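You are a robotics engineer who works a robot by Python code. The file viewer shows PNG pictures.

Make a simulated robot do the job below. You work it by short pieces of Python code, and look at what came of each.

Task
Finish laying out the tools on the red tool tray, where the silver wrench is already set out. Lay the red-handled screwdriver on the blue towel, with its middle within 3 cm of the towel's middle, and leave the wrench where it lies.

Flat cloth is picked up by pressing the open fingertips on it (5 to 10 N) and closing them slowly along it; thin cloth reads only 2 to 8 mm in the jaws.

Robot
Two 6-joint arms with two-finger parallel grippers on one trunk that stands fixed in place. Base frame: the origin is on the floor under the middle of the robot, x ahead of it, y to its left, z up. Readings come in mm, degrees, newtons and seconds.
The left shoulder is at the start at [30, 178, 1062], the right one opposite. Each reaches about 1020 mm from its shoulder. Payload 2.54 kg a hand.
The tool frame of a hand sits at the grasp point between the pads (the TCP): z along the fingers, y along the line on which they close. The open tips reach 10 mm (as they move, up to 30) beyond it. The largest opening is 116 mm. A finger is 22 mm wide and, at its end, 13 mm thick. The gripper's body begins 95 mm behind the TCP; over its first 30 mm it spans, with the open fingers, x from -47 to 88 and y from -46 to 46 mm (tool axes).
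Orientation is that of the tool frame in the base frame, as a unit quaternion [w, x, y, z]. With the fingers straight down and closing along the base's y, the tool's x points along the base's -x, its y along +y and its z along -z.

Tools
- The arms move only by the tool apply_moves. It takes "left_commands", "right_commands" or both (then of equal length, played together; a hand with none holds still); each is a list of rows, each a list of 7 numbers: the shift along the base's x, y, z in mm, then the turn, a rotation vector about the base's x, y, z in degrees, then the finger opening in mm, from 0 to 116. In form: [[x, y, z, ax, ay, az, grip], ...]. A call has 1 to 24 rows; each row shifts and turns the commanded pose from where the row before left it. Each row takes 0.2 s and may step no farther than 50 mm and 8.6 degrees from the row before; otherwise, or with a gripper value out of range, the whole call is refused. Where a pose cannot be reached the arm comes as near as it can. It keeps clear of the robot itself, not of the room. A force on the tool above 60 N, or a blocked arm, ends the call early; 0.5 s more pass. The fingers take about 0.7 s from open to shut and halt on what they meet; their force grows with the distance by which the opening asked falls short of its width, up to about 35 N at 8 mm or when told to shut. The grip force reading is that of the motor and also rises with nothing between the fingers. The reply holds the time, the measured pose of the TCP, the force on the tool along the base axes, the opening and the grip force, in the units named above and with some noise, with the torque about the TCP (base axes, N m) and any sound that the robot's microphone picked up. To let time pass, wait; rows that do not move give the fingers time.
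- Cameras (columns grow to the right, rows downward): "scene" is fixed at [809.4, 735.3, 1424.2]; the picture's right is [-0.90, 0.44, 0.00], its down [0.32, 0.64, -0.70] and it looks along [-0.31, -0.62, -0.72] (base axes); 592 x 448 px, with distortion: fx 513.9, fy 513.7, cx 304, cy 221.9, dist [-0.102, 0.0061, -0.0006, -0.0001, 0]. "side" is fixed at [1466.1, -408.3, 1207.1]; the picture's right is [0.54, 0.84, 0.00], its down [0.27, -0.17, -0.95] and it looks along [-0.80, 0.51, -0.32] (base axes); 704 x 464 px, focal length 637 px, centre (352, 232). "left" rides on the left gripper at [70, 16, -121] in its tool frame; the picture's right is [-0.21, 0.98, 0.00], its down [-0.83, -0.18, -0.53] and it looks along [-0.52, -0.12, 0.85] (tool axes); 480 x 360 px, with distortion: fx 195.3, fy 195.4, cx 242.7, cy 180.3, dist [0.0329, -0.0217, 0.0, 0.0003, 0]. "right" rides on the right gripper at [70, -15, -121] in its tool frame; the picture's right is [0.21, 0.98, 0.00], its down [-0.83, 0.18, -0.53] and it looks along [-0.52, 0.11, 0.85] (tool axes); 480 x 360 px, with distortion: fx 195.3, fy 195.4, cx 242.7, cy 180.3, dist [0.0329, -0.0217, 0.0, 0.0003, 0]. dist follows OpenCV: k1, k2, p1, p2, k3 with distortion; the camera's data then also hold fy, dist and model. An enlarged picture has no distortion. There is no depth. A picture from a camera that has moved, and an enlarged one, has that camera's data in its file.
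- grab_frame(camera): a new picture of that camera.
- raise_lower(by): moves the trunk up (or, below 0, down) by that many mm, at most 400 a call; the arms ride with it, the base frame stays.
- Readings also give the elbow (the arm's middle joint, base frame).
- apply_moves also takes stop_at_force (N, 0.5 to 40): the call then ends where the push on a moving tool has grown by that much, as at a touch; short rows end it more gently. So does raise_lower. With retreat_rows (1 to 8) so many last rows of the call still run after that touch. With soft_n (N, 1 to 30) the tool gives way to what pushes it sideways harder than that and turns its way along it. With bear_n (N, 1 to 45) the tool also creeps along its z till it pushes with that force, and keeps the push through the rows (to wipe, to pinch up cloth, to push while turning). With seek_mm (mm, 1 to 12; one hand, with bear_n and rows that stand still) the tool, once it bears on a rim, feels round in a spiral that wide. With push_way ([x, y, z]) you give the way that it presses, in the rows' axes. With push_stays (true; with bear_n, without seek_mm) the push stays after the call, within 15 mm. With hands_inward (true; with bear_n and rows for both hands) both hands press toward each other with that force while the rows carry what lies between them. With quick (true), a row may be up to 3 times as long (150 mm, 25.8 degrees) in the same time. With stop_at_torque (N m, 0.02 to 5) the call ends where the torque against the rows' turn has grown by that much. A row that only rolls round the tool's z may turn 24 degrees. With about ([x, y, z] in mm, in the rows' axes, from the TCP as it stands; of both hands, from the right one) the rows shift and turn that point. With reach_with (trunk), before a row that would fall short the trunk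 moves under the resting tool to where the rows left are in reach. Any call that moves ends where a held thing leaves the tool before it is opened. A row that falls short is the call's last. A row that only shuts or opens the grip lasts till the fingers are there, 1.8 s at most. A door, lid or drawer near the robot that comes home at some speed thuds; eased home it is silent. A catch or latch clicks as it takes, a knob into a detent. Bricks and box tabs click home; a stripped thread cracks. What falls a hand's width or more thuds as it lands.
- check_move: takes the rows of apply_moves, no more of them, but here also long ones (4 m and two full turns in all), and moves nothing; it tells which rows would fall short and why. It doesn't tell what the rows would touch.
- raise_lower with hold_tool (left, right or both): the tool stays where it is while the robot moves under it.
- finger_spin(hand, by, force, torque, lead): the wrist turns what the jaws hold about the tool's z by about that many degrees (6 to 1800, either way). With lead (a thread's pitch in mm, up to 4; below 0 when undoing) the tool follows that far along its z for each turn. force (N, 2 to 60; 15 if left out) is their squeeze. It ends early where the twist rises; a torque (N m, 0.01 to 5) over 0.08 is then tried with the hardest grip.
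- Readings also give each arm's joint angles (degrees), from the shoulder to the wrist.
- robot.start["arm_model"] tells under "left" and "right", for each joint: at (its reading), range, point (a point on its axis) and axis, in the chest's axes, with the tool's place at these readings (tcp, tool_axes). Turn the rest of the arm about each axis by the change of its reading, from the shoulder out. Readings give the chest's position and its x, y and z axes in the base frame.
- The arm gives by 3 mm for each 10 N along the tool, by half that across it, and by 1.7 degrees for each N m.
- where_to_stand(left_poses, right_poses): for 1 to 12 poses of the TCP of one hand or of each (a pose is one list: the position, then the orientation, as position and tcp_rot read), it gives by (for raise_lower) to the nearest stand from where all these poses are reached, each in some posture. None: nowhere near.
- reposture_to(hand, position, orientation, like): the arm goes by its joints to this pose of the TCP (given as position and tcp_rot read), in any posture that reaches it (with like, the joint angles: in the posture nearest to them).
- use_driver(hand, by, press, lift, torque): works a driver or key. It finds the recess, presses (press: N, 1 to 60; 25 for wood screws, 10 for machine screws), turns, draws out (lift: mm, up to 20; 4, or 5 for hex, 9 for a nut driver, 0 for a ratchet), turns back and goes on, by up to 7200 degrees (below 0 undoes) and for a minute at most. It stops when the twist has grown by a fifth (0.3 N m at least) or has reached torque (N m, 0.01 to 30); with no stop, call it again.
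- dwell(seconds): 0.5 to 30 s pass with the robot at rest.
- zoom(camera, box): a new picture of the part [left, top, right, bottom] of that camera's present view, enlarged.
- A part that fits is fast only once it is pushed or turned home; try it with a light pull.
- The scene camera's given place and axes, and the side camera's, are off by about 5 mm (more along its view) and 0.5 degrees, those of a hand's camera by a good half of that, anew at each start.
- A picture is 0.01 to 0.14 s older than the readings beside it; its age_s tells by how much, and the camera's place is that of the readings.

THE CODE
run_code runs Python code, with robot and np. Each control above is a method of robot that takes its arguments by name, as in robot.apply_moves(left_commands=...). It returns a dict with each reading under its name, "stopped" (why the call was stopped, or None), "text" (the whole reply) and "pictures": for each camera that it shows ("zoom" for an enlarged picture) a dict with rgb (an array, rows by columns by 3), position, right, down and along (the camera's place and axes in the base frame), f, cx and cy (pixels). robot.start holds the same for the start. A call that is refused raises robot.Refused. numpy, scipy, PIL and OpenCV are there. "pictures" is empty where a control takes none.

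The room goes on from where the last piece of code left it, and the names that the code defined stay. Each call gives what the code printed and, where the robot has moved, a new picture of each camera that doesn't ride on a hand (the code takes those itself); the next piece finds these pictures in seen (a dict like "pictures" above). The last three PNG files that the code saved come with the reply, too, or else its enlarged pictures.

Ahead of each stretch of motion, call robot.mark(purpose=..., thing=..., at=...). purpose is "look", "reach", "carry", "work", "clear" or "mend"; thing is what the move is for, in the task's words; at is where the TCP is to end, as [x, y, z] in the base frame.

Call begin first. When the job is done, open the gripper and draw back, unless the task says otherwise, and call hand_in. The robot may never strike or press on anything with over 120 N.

Request:
begin()

```text
The code runs in /workdir/runs/start0.
time_s: 0.0
left_position: [392.5, 376.0, 958.4]
left_tcp_rot: [-0.001, 0.0, 1.0, 0.0]
left_wrist_force: [-0.1, 0.0, 0.7]
left_moment: [0.0, -0.03, -0.02]
left_grip_width: 116.1
left_finger_force: 0.1
left_joint angles: [28.6, 9.2, 0.0, 128.9, 0.0, 89.9, -28.6]
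left_elbow: [79.4, 206.9, 1410.7]
right_position: [546.6, -110.1, 958.2]
right_tcp_rot: [-0.001, 0.0, 1.0, 0.0]
right_wrist_force: [-0.5, 0.3, 0.7]
right_moment: [-0.04, 0.02, -0.03]
right_grip_width: 116.0
right_finger_force: 0.0
right_joint angles: [-7.4, 24.0, 0.0, 123.2, 0.0, 89.9, 7.4]
right_elbow: [171.2, -161.1, 1382.7]
trunk travel left (down, up): [-109.0, 431.0]
chest position: [2.3, 1.1, 1060.3]
chest axes: [[1.0, 0.0, -0.0025], [0.0, 1.0, -0.0007], [0.0025, 0.0007, 1.0]]
at 0 s; pictures: scene, side
```

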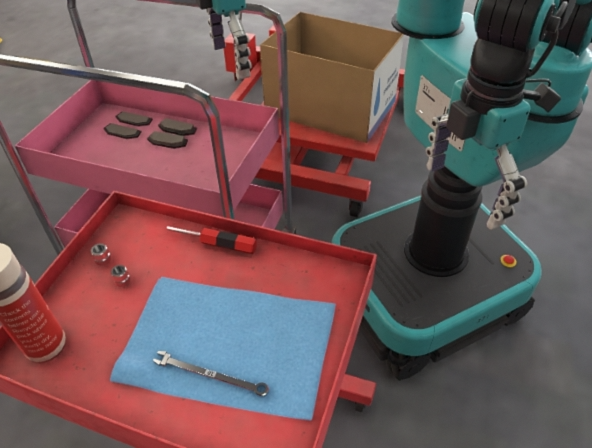

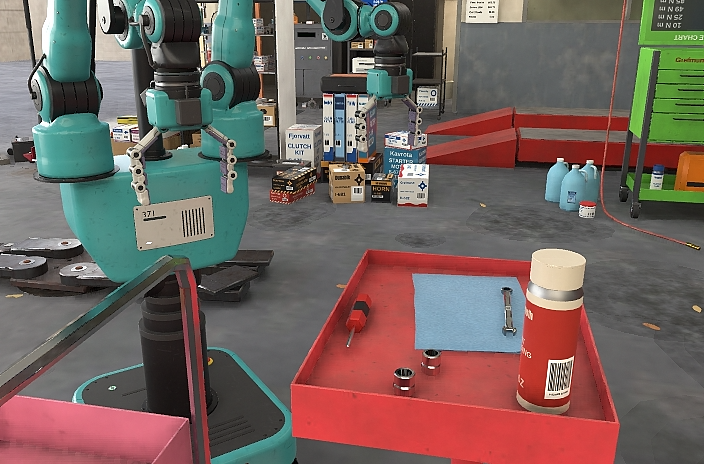

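```python
from PIL import Image
print(robot.start.keys())
P=robot.start['pictures']
for k,v in P.items():
    print(k,{a:(b if a!='rgb' else b.shape) for a,b in v.items()})
z1=robot.zoom(camera='scene',box=[150,195,280,285])
z2=robot.zoom(camera='side',box=[315,280,405,360])
print(z1['text'])
for z in (z1,z2):
    print({a:(b if a!='rgb' else b.shape) for a,b in z['pictures']['zoom'].items()})
l=robot.grab_frame(camera='left')
print({a:(b if a!='rgb' else b.shape) for a,b in l['pictures']['left'].items()})
Image.fromarray(z1['pictures']['zoom']['rgb']).save('z1.png')
Image.fromarray(z2['pictures']['zoom']['rgb']).save('z2.png')
Image.fromarray(l['pictures']['left']['rgb']).resize((960,720)).save('l.png')
```

```text
dict_keys(['stopped', 'text', 'time_s', 'left_position', 'left_tcp_rot', 'left_wrist_force', 'left_moment', 'left_grip_width', 'left_finger_force', 'left_joint angles', 'left_elbow', 'right_position', 'right_tcp_rot', 'right_wrist_force', 'right_moment', 'right_grip_width', 'right_finger_force', 'right_joint angles', 'right_elbow', 'trunk travel left (down, up)', 'chest position', 'chest axes', 'pictures', 'arm_model'])
scene {'position': array([ 809.4,  735.3, 1424.2]), 'right': array([-0.8957,  0.4447,  0.    ]), 'down': array([ 0.3189,  0.6424, -0.6968]), 'along': array([-0.3099, -0.6242, -0.7172]), 'f': 513.9, 'cx': 304.0, 'cy': 221.9, 'fy': 513.7, 'dist': array([-1.02e-01,  6.10e-03, -6.00e-04, -1.00e-04,  0.00e+00]), 'model': 'radial', 'age_s': 0.096, 'rgb': (448, 592, 3)}
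right {'position': array([ 474.4, -125.6, 1080.1]), 'right': array([-2.157e-01,  9.765e-01, -4.000e-04]), 'down': array([0.8262, 0.1827, 0.5331]), 'along': array([ 0.5206,  0.1146, -0.8461]), 'f': 195.3, 'cx': 242.7, 'cy': 180.3, 'fy': 195.4, 'dist': array([ 0.0329, -0.0217,  0.    ,  0.0003,  0.    ]), 'model': 'radial', 'age_s': 0.078, 'rgb': (360, 480, 3)}
left {'position': array([ 321.1,  392.4, 1079. ]), 'right': array([ 0.2152,  0.9766, -0.0019]), 'down': array([ 0.8261, -0.181 ,  0.5337]), 'along': array([ 0.5208, -0.1166, -0.8457]), 'f': 195.3, 'cx': 242.7, 'cy': 180.3, 'fy': 195.4, 'dist': array([ 0.0329, -0.0217,  0.    ,  0.0003,  0.    ]), 'model': 'radial', 'age_s': 0.102, 'rgb': (360, 480, 3)}
side {'position': array([1466.1, -408.3, 1207.1]), 'right': array([0.543 , 0.8397, 0.    ]), 'down': array([ 0.2692, -0.1741, -0.9472]), 'along': array([-0.7954,  0.5143, -0.3206]), 'f': 637.4, 'cx': 352.0, 'cy': 232.0, 'age_s': 0.104, 'rgb': (464, 704, 3)}
4.50 times; it has an f, cx and cy of its own
{'position': array([ 809.4,  735.3, 1424.2]), 'right': array([-0.8957,  0.4447,  0.    ]), 'down': array([ 0.3189,  0.6424, -0.6968]), 'along': array([-0.3099, -0.6242, -0.7172]), 'f': 2311.2, 'cx': 700.1, 'cy': 142.5, 'age_s': 0.096, 'rgb': (450, 592, 3)}
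{'position': array([1466.1, -408.3, 1207.1]), 'right': array([0.543 , 0.8397, 0.    ]), 'down': array([ 0.2692, -0.1741, -0.9472]), 'along': array([-0.7954,  0.5143, -0.3206]), 'f': 3697.0, 'cx': 305.6, 'cy': -278.4, 'age_s': 0.104, 'rgb': (464, 704, 3)}
{'position': array([ 321.1,  392.4, 1079. ]), 'right': array([ 0.2152,  0.9766, -0.0019]), 'down': array([ 0.8261, -0.181 ,  0.5337]), 'along': array([ 0.5208, -0.1166, -0.8457]), 'f': 195.3, 'cx': 242.7, 'cy': 180.3, 'fy': 195.4, 'dist': array([ 0.0329, -0.0217,  0.    ,  0.0003,  0.    ]), 'model': 'radial', 'age_s': 0.102, 'rgb': (360, 480, 3)}
at 0 s; pictures: z1.png, z2.png, l.png
```

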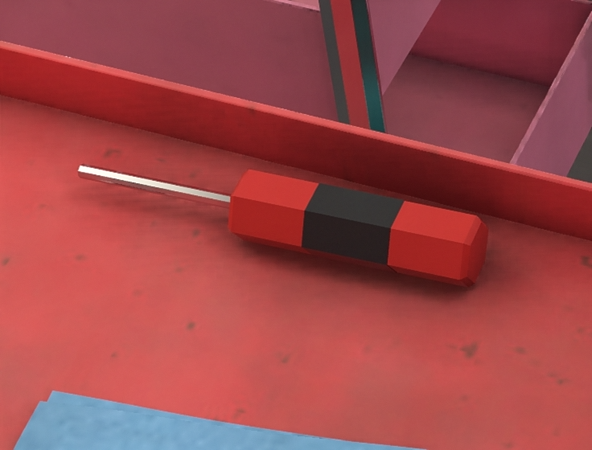

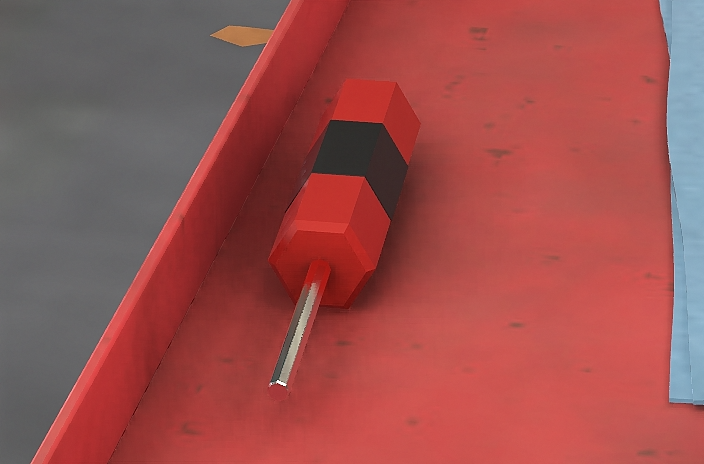

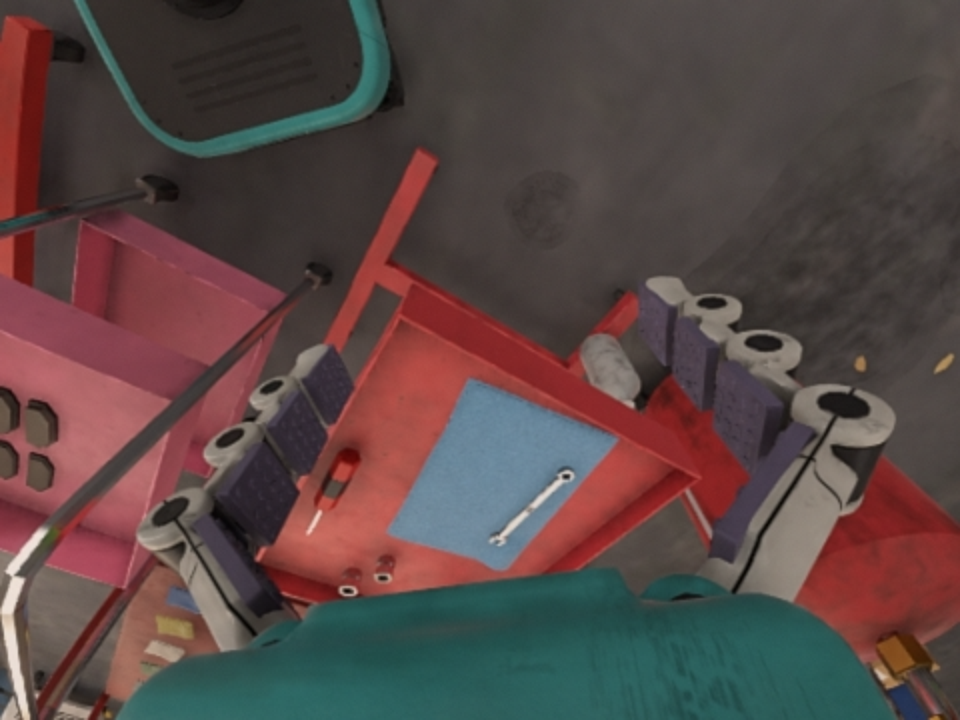

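```python
z3=robot.zoom(camera='scene',box=[95,255,355,440])
z4=robot.zoom(camera='side',box=[395,255,555,365])
z5=robot.zoom(camera='left',box=[130,165,330,310])
for i,z in ((3,z3),(4,z4),(5,z5)):
    print({a:(b if a!='rgb' else b.shape) for a,b in z['pictures']['zoom'].items()})
    im=Image.fromarray(z['pictures']['zoom']['rgb']);im.resize((im.width*2,im.height*2),Image.LANCZOS).save(f'z{i}.png')
```

```text
{'position': array([ 809.4,  735.3, 1424.2]), 'right': array([-0.8957,  0.4447,  0.    ]), 'down': array([ 0.3189,  0.6424, -0.6968]), 'along': array([-0.3099, -0.6242, -0.7172]), 'f': 1129.9, 'cx': 477.4, 'cy': -60.7, 'age_s': 0.096, 'rgb': (450, 592, 3)}
{'position': array([1466.1, -408.3, 1207.1]), 'right': array([0.543 , 0.8397, 0.    ]), 'down': array([ 0.2692, -0.1741, -0.9472]), 'along': array([-0.7954,  0.5143, -0.3206]), 'f': 2688.7, 'cx': -166.8, 'cy': -97.0, 'age_s': 0.104, 'rgb': (464, 704, 3)}
{'position': array([ 321.1,  392.4, 1079. ]), 'right': array([ 0.2152,  0.9766, -0.0019]), 'down': array([ 0.8261, -0.181 ,  0.5337]), 'along': array([ 0.5208, -0.1166, -0.8457]), 'f': 472.1, 'cx': 270.1, 'cy': 42.5, 'age_s': 0.102, 'rgb': (358, 480, 3)}
at 0 s; pictures: z3.png, z4.png, z5.png
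```

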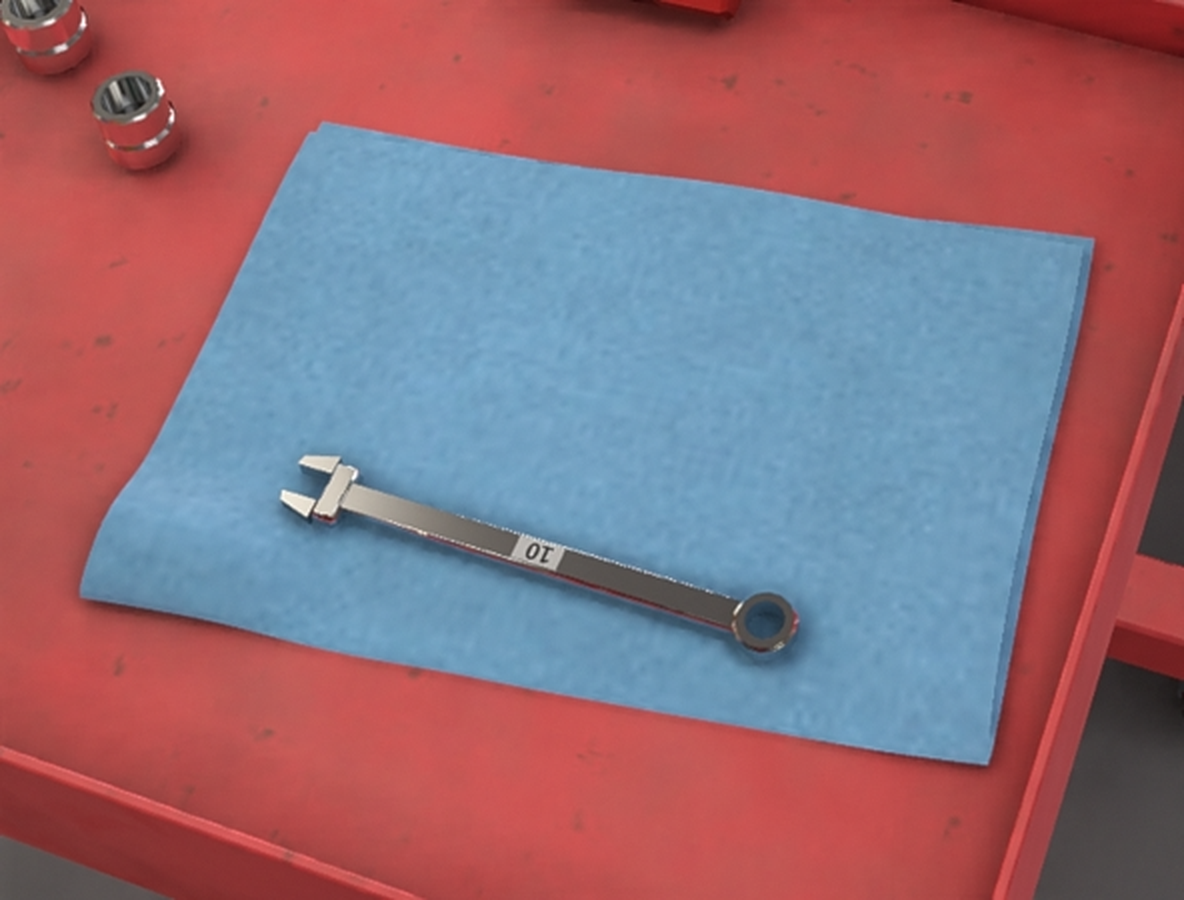

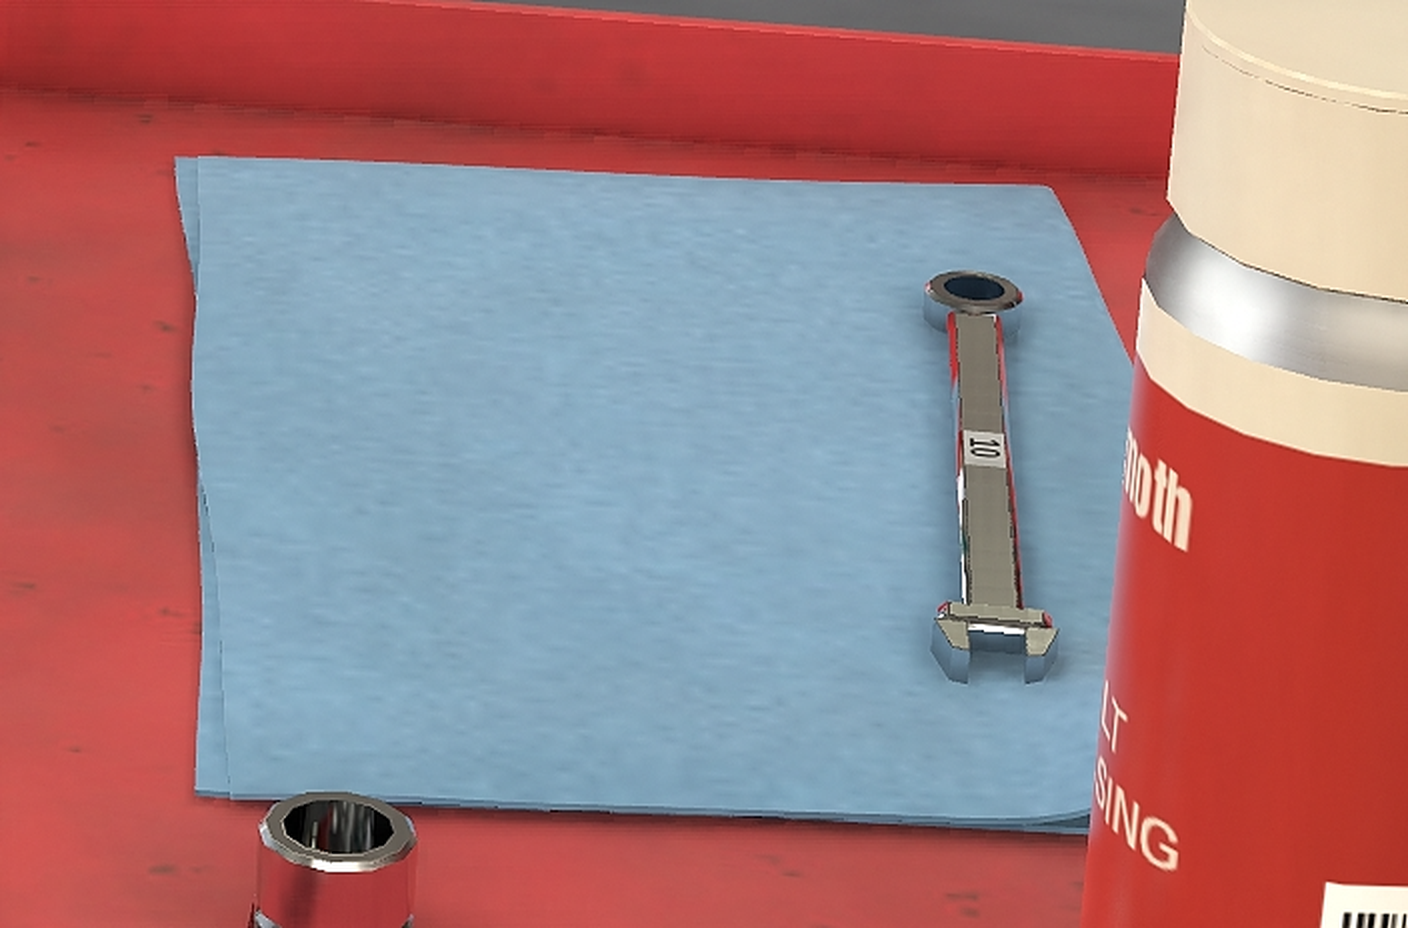

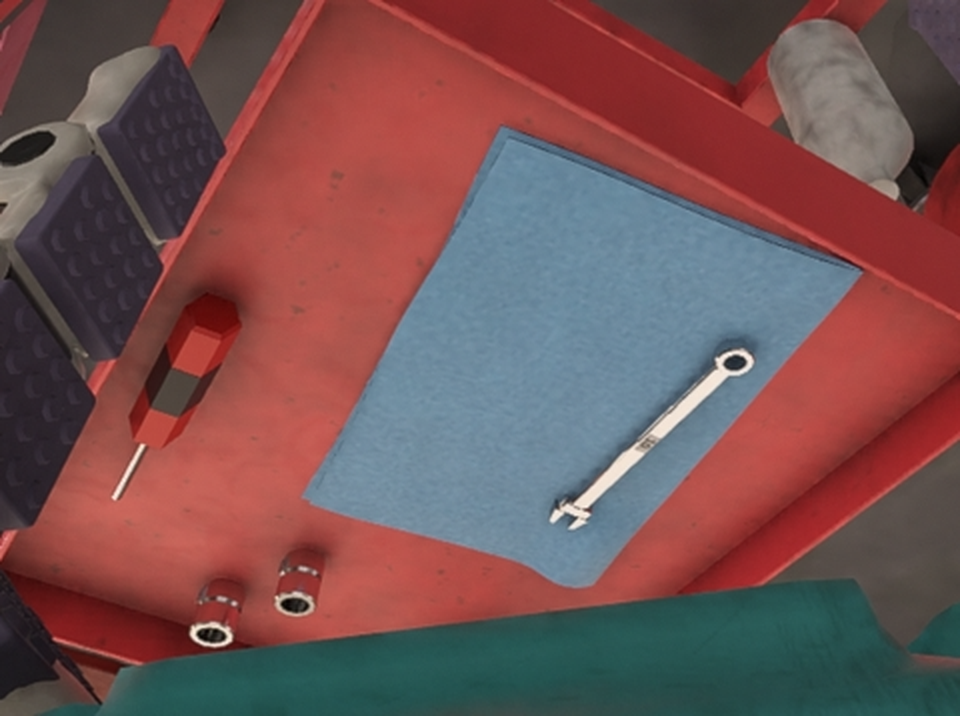

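```python
import cv2
def ray(c,u,v):
    if 'dist' in c and c.get('dist') is not None:
        K=np.array([[c['f'],0,c['cx']],[0,c.get('fy',c['f']),c['cy']],[0,0,1]])
        x,y=cv2.undistortPoints(np.array([[[u,v]]],float),K,np.array(c['dist']))[0,0]
    else: x,y=(u-c['cx'])/c['f'],(v-c['cy'])/c['f']
    d=x*np.array(c['right'])+y*np.array(c['down'])+np.array(c['along'])
    return np.array(c['position'],float),d/np.linalg.norm(d)
def tri(*rs):
    A=np.zeros((3,3));b=np.zeros(3)
    for o,d in rs:
        M=np.eye(3)-np.outer(d,d);A+=M;b+=M@o
    p=np.linalg.solve(A,b)
    return p.round(1),[round(float(np.linalg.norm(np.cross(p-o,d))),1) for o,d in rs]
def onz(r,z):
    o,d=r;return (o+d*(z-o[2])/d[2]).round(1)
def proj(c,p):
    q=np.array(p,float)-c['position'];x,y,w=q@c['right'],q@c['down'],q@c['along']
    x/=w;y/=w
    if c.get('dist') is not None:
        k=c['dist'];r2=x*x+y*y;s=1+k[0]*r2+k[1]*r2*r2;x*=s;y*=s
    return np.array([c['f']*x+c['cx'],c.get('fy',c['f'])*y+c['cy']])
Z={i:z['pictures']['zoom'] for i,z in enumerate((z1,z2,z3,z4,z5),1)}
h=lambda i,u,v: ray(Z[i],(u-.5)/2,(v-.5)/2)
pts={'A':(h(3,1094,239),h(4,176,157),h(5,502,126)),
'B':(h(3,322,123),h(4,196,794),h(5,304,496)),
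'C':(h(3,989,765),h(4,1050,186),h(5,862,270)),
'D':(h(3,81,597),h(5,590,586)),
'ring':(h(3,765,620),h(4,973,288),h(5,734,361)),
'ten':(h(3,539,552),h(4,984,448),h(5,648,443)),
'sock':(h(3,128,95),h(4,338,826),h(5,294,602)),
'tip':(ray(Z[1],80,171),ray(Z[2],278,386),h(5,115,497)),
'band1':(ray(Z[1],319,183),ray(Z[2],311,173)),
'band2':(ray(Z[1],307,211),ray(Z[2],365,177)),
'band3':(ray(Z[1],404,201),ray(Z[2],330,120)),
'band4':(ray(Z[1],392,229),ray(Z[2],383,123)),
}
for k,v in pts.items(): print(k,tri(*v),tri(*v[:2]), tri(v[0],v[-1]))
S=P['scene'];D=P['side']
for n,a,b in (('near-r',(376,255),(368,250)),('far-r',(113,192),(292,384))):
    print(n,tri(ray(S,*a),ray(D,*b)))
print('cart handle',tri(ray(S,207,97),ray(D,178,262)))
```

```text
A (array([550.9, 322.8, 729.9]), [4.7, 4.1, 2.1]) (array([549. , 322.9, 728.1]), [4.0, 4.0]) (array([548.7, 324.3, 736.6]), [0.3, 0.3])
B (array([790.9, 140.7, 728.3]), [3.4, 2.8, 1.7]) (array([790. , 140.1, 727.1]), [2.9, 2.9]) (array([788. , 143.2, 732.8]), [0.6, 0.6])
C (array([674.8, 478.9, 729.2]), [4.4, 3.9, 2.4]) (array([673.2, 480.5, 727.7]), [3.8, 3.8]) (array([671.9, 478.1, 733.1]), [2.0, 2.0])
D (array([911.6, 296.5, 734.3]), [3.1, 3.1]) (array([911.6, 296.5, 734.3]), [3.1, 3.1]) (array([911.6, 296.5, 734.3]), [3.1, 3.1])
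ring (array([718.7, 408.4, 736.7]), [3.8, 3.6, 1.6]) (array([717.7, 409.3, 735.6]), [3.5, 3.5]) (array([715.7, 408.2, 740.3]), [0.9, 0.9])
ten (array([775.8, 353.4, 735.9]), [3.7, 3.5, 1.5]) (array([774.9, 353.7, 734.6]), [3.4, 3.4]) (array([772.6, 353.8, 739.9]), [0.5, 0.5])
sock (array([853.1, 119.4, 757. ]), [2.8, 3.0, 0.8]) (array([852.8, 119.7, 756.5]), [2.9, 2.9]) (array([850.5, 120.3, 759.6]), [0.2, 0.2])
tip (array([750. ,  44.5, 742. ]), [2.3, 2.5, 1.7]) (array([749.1,  44.8, 740.7]), [2.1, 2.1]) (array([748. ,  46.5, 745.2]), [0.5, 0.5])
band1 (array([667.7, 106.9, 752.9]), [3.1, 3.1]) (array([667.7, 106.9, 752.9]), [3.1, 3.1]) (array([667.7, 106.9, 752.9]), [3.1, 3.1])
band2 (array([677.1, 118.8, 752.4]), [3.3, 3.3]) (array([677.1, 118.8, 752.4]), [3.3, 3.3]) (array([677.1, 118.8, 752.4]), [3.3, 3.3])
band3 (array([640.9, 131. , 752.8]), [3.1, 3.1]) (array([640.9, 131. , 752.8]), [3.1, 3.1]) (array([640.9, 131. , 752.8]), [3.1, 3.1])
band4 (array([650.7, 142.9, 752.8]), [3.3, 3.3]) (array([650.7, 142.9, 752.8]), [3.3, 3.3]) (array([650.7, 142.9, 752.8]), [3.3, 3.3])
near-r (array([450.1, 283.5, 755.8]), [4.9, 4.9])
far-r (array([819. , -83.4, 756.1]), [1.0, 1.0])
cart handle (array([ 588.3, -148.4,  864.9]), [2.2, 2.2])
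at 0 s; pictures: none, as the robot has not moved
```

```python
def plane(c,a,b):
    o,d1=ray(c,*a);_,d2=ray(c,*b);n=np.cross(d1,d2);n/=np.linalg.norm(n);return o,n
def save(z,name,s=2):
    c=z['pictures']['zoom'] if 'pictures' in z else z
    im=Image.fromarray(c['rgb']);im.resize((im.width*s,im.height*s),Image.LANCZOS).save(name);return c
save(z1,'z1.png');save(z2,'z2.png')
Z[6]=save(robot.zoom(camera='side',box=[110,110,260,215]),'z6.png')
```

```text
at 0 s; pictures: z1.png, z2.png, z6.png
```

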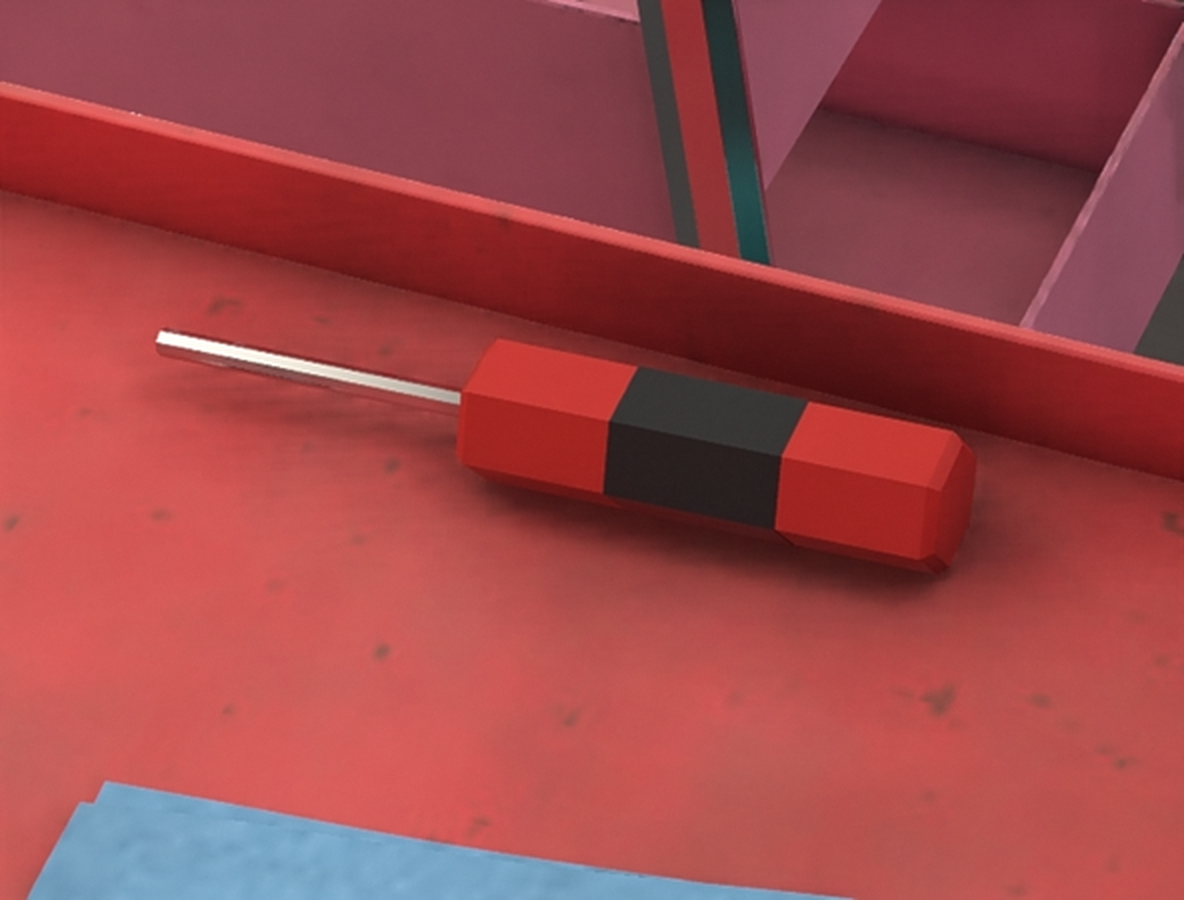

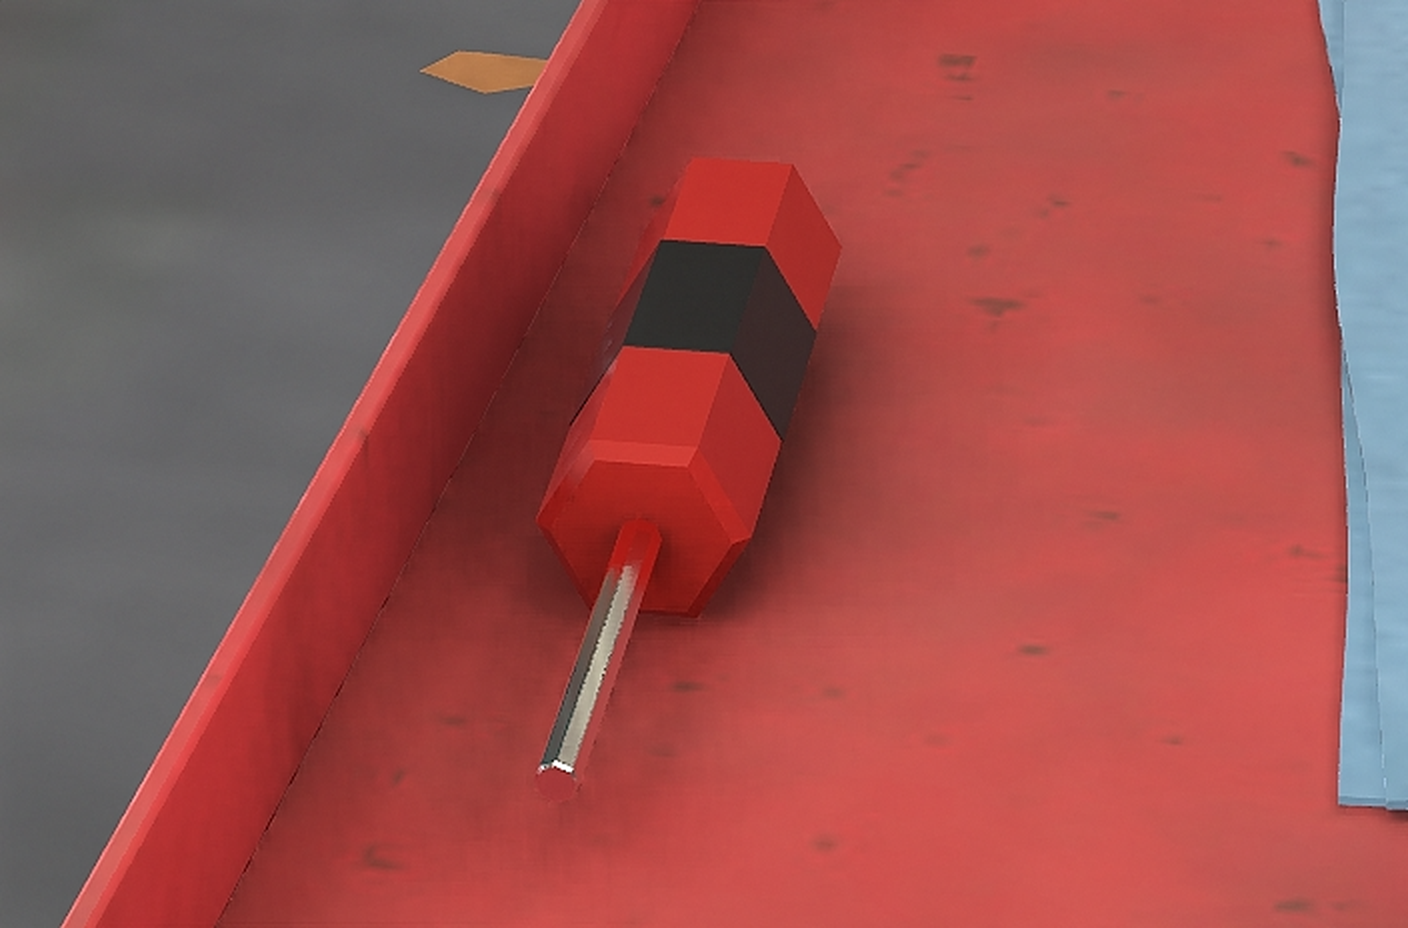

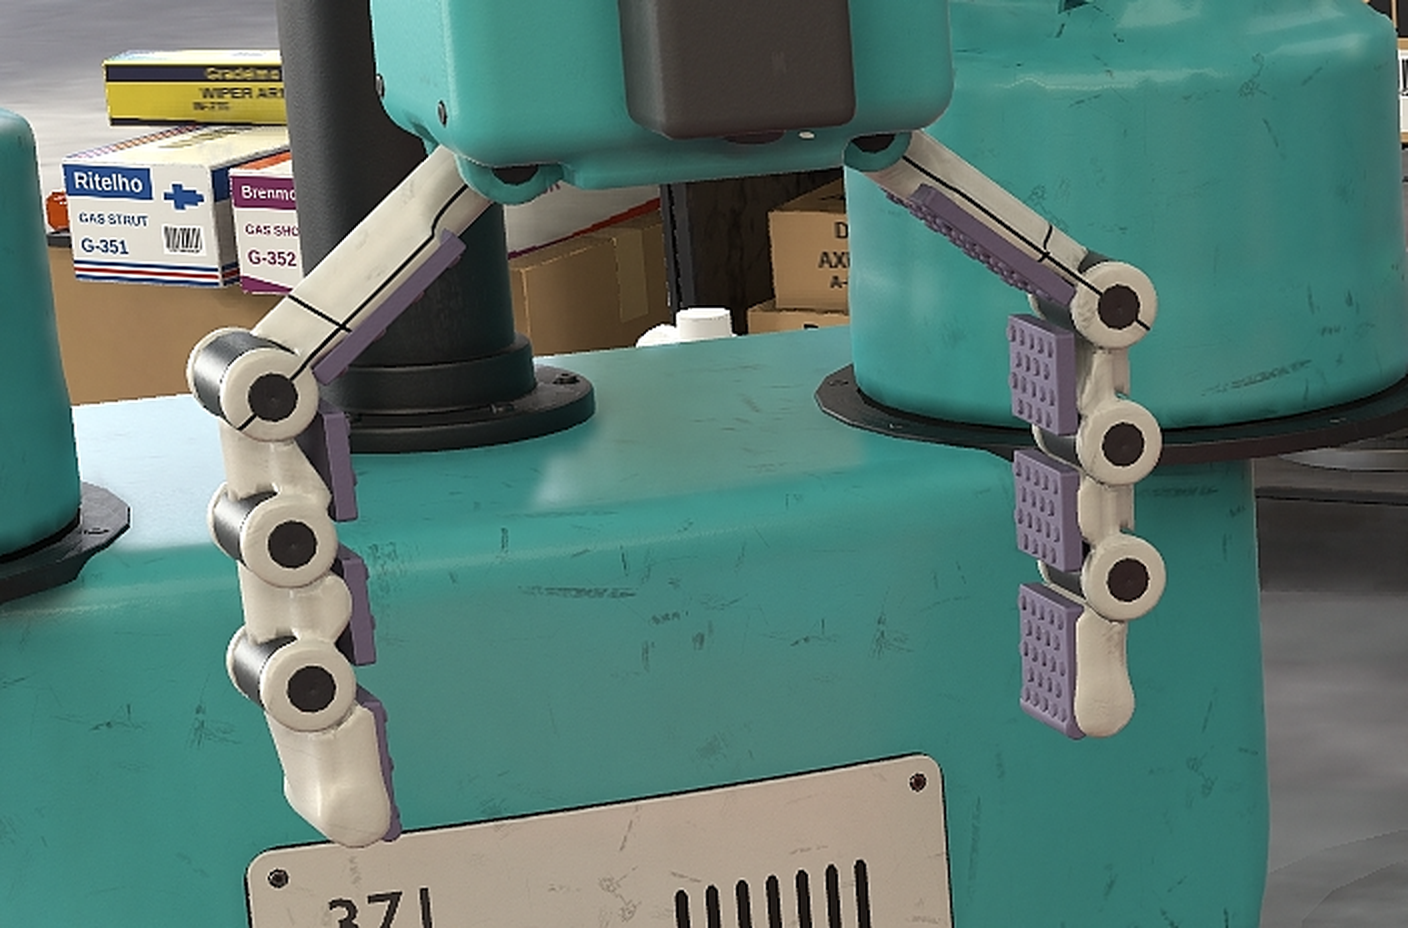

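```python
def pl(i,a,b): return plane(Z[i],((a[0]-.5)/2,(a[1]-.5)/2),((b[0]-.5)/2,(b[1]-.5)/2))
def hit(r,p):
    o,d=r;q,n=p;return o+d*((q-o)@n)/(d@n)
T=[tri(h(1,*a),h(2,*b))[0] for a,b in (((499,339),(591,439)),((470,391),(700,446)),((954,431),(691,158)),((933,488),(792,164)),((604,493),(781,441)),((776,529),(816,331)),((158,342),(556,781)))]
for t in T: print(t)
c=np.mean(T[:4],0);u=(T[0]+T[1]-T[2]-T[3]);u[2]=0;u/=np.linalg.norm(u);n=np.array([-u[1],u[0],0])
print(c,u,np.degrees(np.arctan2(u[1],u[0])))
loc=lambda p:np.array([(p-c)@u,(p-c)@n,p[2]]).round(1)
for t in T: print('T',loc(t))
top=pl(2,(603,0),(88,927));bot=pl(2,(700,0),(216,927))
for a in ((0,95),(1183,381)): print('top',loc(hit(h(1,*a),top)))
for a in ((0,190),(1183,479)): print('bot',loc(hit(h(1,*a),bot)))
# finger profile
pf=(np.array([546.6+11,0,0]),np.array([1.,0,0]))
for nme,a in (('tip',(1103,738)),('pad',(1072,690)),('back',(1135,700)),('kn c',(1128,580)),('kn out',(1166,578)),('kn2',(1125,444)),('kn3',(1120,305)),('kn3 out',(1158,305)),('pivot',(875,135)),('Ltip',(355,846)),('Lpad',(398,800)),('Lkn',(311,688)),('Lkn3',(272,398)),('Lpiv',(512,163))):
    print(nme,(hit(h(6,*a),pf)-[546.6,-110.1,958.2]).round(1))
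```

```text
[690.   87.3 752.9]
[699.9  98.6 753. ]
[618.4 151.  752.8]
[627.8 162.8 752.5]
[682.7 123.9 739.7]
[655.9 148.1 739.9]
[749.7  44.2 740.1]
[659.025 124.925 752.8  ] [ 0.74697897 -0.66484767  0.        ] -41.67063998723185
T [ 48.2  -7.5 752.9]
T [ 48.    7.5 753. ]
T [-47.7  -7.5 752.8]
T [-48.5   7.5 752.5]
T [ 18.4  15.  739.7]
T [-17.7  15.2 739.9]
T [121.4  -0.  740.1]
top [165.4 -33.3 771. ]
top [-94.9 -13.9 778.5]
bot [171.7 -32.5 742.7]
bot [-94.4 -12.3 752. ]
tip [ 11.   63.2 -12.4]
pad [11.  58.1 -2.9]
back [11.  69.6 -6.4]
kn c [11.  69.7 15.3]
kn out [11.  76.8 14.7]
kn2 [11.  70.7 39.4]
kn3 [11.  71.3 63.7]
kn3 out [11.  78.3 63. ]
pivot [11.  29.8 96.7]
Ltip [ 11.  -67.6 -11.4]
Lpad [ 11.  -59.9  -4.7]
Lkn [ 11.  -71.8  16. ]
Lkn3 [ 11.  -73.   63.8]
Lpiv [ 11.  -31.2  97.5]
at 0 s; pictures: none, as the robot has not moved
```

```python
zf=726.8
for i,tp,bt,hd in ((1,((0,95),(1183,381)),((0,190),(1183,479)),((499,339),(470,391),(954,431),(933,488))),(2,((603,0),(88,927)),((700,0),(216,927)),((591,439),(700,446),(691,158),(792,164)))):
    off=np.mean([loc(onz(h(i,*a),752.8)) for a in hd],0);off[2]=0
    print('cam',i,off)
    for a in bt: print(' bot',loc(onz(h(i,*a),zf))-off)
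    for zt in (752,757,762):
        print(' top',[loc(onz(h(i,*a),zt))-off for a in tp])
for nm,cs in (('scene',[h(3,1094,239),h(3,322,123),h(3,989,765),h(3,81,597)]),('left',[h(5,502,126),h(5,304,496),h(5,862,270),h(5,590,586)])):
    q=np.array([onz(r,729) for r in cs]);print(nm,q,q.mean(0))
print(robot.start['arm_model']['left'])
```

```text
cam 1 [ 0.275 -4.2    0.   ]
 bot [182.325 -42.    726.8  ]
 bot [-87.275 -29.5   726.8  ]
 top [array([178.425, -46.3  , 752.   ]), array([-86.975, -33.1  , 752.   ])]
 top [array([174.925, -41.7  , 757.   ]), array([-88.475, -28.7  , 757.   ])]
 top [array([171.325, -37.2  , 762.   ]), array([-90.075, -24.3  , 762.   ])]
cam 2 [4.625 3.125 0.   ]
 bot [-167.525  -23.125  726.8  ]
 bot [139.775 -41.425 726.8  ]
 top [array([-106.525,  -29.925,  752.   ]), array([184.775, -47.425, 752.   ])]
 top [array([-94.925, -28.125, 757.   ]), array([193.175, -45.425, 757.   ])]
 top [array([-83.225, -26.325, 762.   ]), array([201.675, -43.425, 762.   ])]
scene [[545.7 320.1 729. ]
 [787.9 139.2 729. ]
 [670.2 478.6 729. ]
 [911.6 296.7 729. ]] [728.85 308.65 729.  ]
left [[554.  322.5 729. ]
 [792.6 141.2 729. ]
 [677.4 477.5 729. ]
 [924.2 291.9 729. ]] [737.05  308.275 729.   ]
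{'at': [28.64, 9.18, 0.0, 128.89, 0.04, 89.92, -28.64], 'range': [[-129.0, 129.0], [-52.0, 84.0], [0.0, 0.0], [28.0, 167.0], [-164.0, 164.0], [-115.0, 115.0], [-172.0, 172.0]], 'point': [[27.8, 177.5, -162.2], [27.4, 177.4, 1.5], [41.9, 185.4, 106.3], [76.0, 204.2, 350.7], [299.5, 326.1, 146.5], [387.2, 374.0, 146.7], [387.5, 374.1, 81.7]], 'axis': [[-0.0025, -0.0007, 1.0], [0.0, 0.0, 0.0], [0.0, 0.0, 0.0], [0.0, 0.0, 0.0], [-0.8777, -0.4793, -0.0025], [-0.4793, 0.8777, -0.0012], [-0.004, -0.0008, 1.0]], 'slides': [False, False, False, False, False, False, False], 'tcp': [388.2, 374.2, -98.3], 'tool_axes': [[-1.0, 0.0, -0.004], [0.0, 1.0, 0.0008], [0.004, 0.0008, -1.0]]}
at 0 s; pictures: none, as the robot has not moved
```

```python
from scipy.spatial.transform import Rotation as Ro
def Rq(q): return Ro.from_quat([q[1],q[2],q[3],q[0]])
ez=np.array([0,0,1.])
t=np.radians(7)
ty=np.cos(t)*n-np.sin(t)*ez; tz=-np.sin(t)*n-np.cos(t)*ez; tx=np.cross(ty,tz)
Rg=Ro.from_matrix(np.c_[tx,ty,tz]);print(tx)
hc=np.array([c[0],c[1],740.5])+15*u
grasp=hc-tz*(30-6.5)+ty*3
pre=grasp+ez*45+n*2
def rows(p0,p1,R0,R1,g0,g1,N,ctrl=None):
    s=np.linspace(0,1,N+1);s=s*s*(3-2*s)
    pts=[np.array(p0,float)]+[np.array(x,float) for x in (ctrl or [])]+[np.array(p1,float)]
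    from math import comb
    k=len(pts)-1
    Pp=sum(comb(k,i)*(s**i*(1-s)**(k-i))[:,None]*pts[i] for i in range(k+1))
    rv=(R1*R0.inv()).as_rotvec(degrees=True)
    return [[*map(float,Pp[i+1]-Pp[i]),*map(float,rv*(s[i+1]-s[i])),float(g0+(g1-g0)*min(1,(i+1)/(0.7*N)))] for i in range(N)]
p0=np.array(robot.start['left_position']);R0=Rq(robot.start['left_tcp_rot'])
rw=rows(p0,pre,R0,Rg,116,41,15,ctrl=[pre+ez*110+(p0-pre)*[.15,.15,0]])
print(pre,np.round(rw,1))
ck=robot.check_move(left_commands=rw);print(ck['text'])
```

```text
[-7.46978967e-01  6.64847668e-01  6.93889390e-18]
[675.44313273 120.80977136 808.45922653] [[ 6.100e+00 -5.500e+00 -1.000e+00 -1.000e-01  0.000e+00 -5.000e-01
   1.089e+02]
 [ 1.680e+01 -1.520e+01 -3.000e+00 -2.000e-01  1.000e-01 -1.500e+00
   1.017e+02]
 [ 2.500e+01 -2.250e+01 -5.000e+00 -4.000e-01  1.000e-01 -2.300e+00
   9.460e+01]
 [ 3.040e+01 -2.740e+01 -7.100e+00 -5.000e-01  2.000e-01 -3.000e+00
   8.740e+01]
 [ 3.310e+01 -2.990e+01 -9.300e+00 -6.000e-01  2.000e-01 -3.500e+00
   8.030e+01]
 [ 3.340e+01 -3.010e+01 -1.140e+01 -6.000e-01  2.000e-01 -3.900e+00
   7.310e+01]
 [ 3.160e+01 -2.850e+01 -1.330e+01 -7.000e-01  2.000e-01 -4.100e+00
   6.600e+01]
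 [ 2.830e+01 -2.550e+01 -1.500e+01 -7.000e-01  2.000e-01 -4.200e+00
   5.890e+01]
 [ 2.390e+01 -2.160e+01 -1.610e+01 -7.000e-01  2.000e-01 -4.100e+00
   5.170e+01]
 [ 1.910e+01 -1.720e+01 -1.640e+01 -6.000e-01  2.000e-01 -3.900e+00
   4.460e+01]
 [ 1.430e+01 -1.290e+01 -1.590e+01 -6.000e-01  2.000e-01 -3.500e+00
   4.100e+01]
 [ 1.000e+01 -9.000e+00 -1.430e+01 -5.000e-01  2.000e-01 -3.000e+00
   4.100e+01]
 [ 6.400e+00 -5.800e+00 -1.160e+01 -4.000e-01  1.000e-01 -2.300e+00
   4.100e+01]
 [ 3.500e+00 -3.100e+00 -7.700e+00 -2.000e-01  1.000e-01 -1.500e+00
   4.100e+01]
 [ 1.100e+00 -1.000e+00 -2.800e+00 -1.000e-01  0.000e+00 -5.000e-01
   4.100e+01]]
every row is in reach
at 0 s; pictures: scene, side
```

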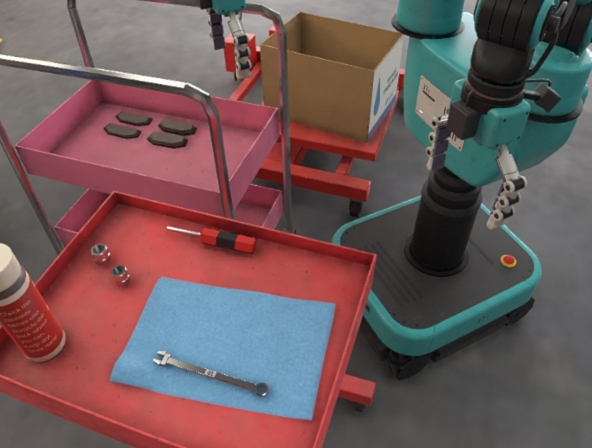

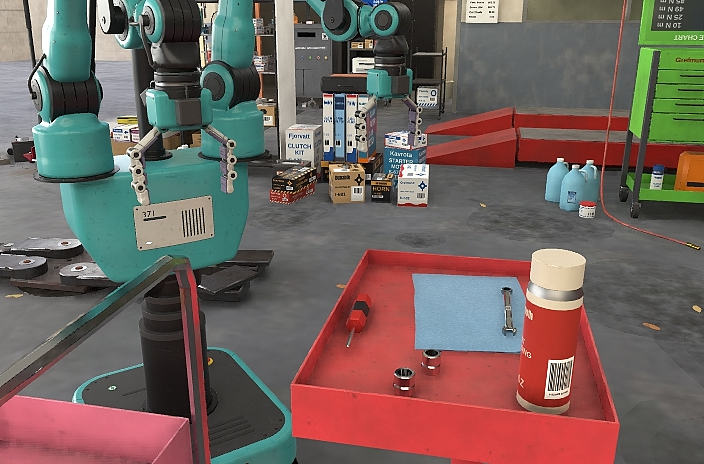

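```python
np.set_printoptions(suppress=True)
robot.mark(purpose='reach',thing='red-handled screwdriver',at=[float(x) for x in grasp])
r=robot.apply_moves(left_commands=rw);print(r['text'])
cmd=pre.copy()
L=robot.grab_frame(camera='left')['pictures']['left']
pc=proj(L,hc);print(pc)
Z[7]=save(robot.zoom(camera='left',box=[int(pc[0]-90),int(pc[1]-75),int(pc[0]+110),int(pc[1]+100)]),'z7.png',3)
Z[8]=save(robot.zoom(camera='side',box=[310,265,420,355]),'z8.png')
Z[9]=save(robot.zoom(camera='scene',box=[155,175,275,265]),'z9.png')
```

```text
time_s: 4.1
left_position: [675.6, 118.3, 809.3]
left_tcp_rot: [-0.023, 0.352, 0.934, -0.058]
left_wrist_force: [-0.4, -0.3, 0.7]
left_moment: [0.0, 0.02, 0.01]
left_grip_width: 40.9
left_finger_force: 0.1
left_joint angles: [-3.1, 58.0, 0.0, 126.2, 5.5, 94.3, -38.0]
left_elbow: [328.4, 160.4, 1245.4]
right_position: [546.0, -110.6, 958.6]
right_tcp_rot: [-0.001, 0.0, 1.0, 0.0]
right_wrist_force: [-0.5, -0.7, -0.3]
right_moment: [-0.01, 0.01, 0.01]
right_grip_width: 116.0
right_finger_force: 0.1
right_joint angles: [-7.5, 23.8, 0.0, 123.1, -0.1, 89.9, 7.5]
right_elbow: [171.8, -158.0, 1387.8]
left joints allow a turn about the tool's z of: [130.0, -210.0]
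trunk travel left (down, up): [-109.0, 431.0]
chest position: [4.2, -0.5, 1059.5]
chest axes: [[1.0, 0.0, -0.0035], [0.0, 1.0, -0.0001], [0.0035, 0.0001, 1.0]]
[244.35165933 140.30295283]
at 4 s; pictures: scene, side, z7.png, z8.png, z9.png
```

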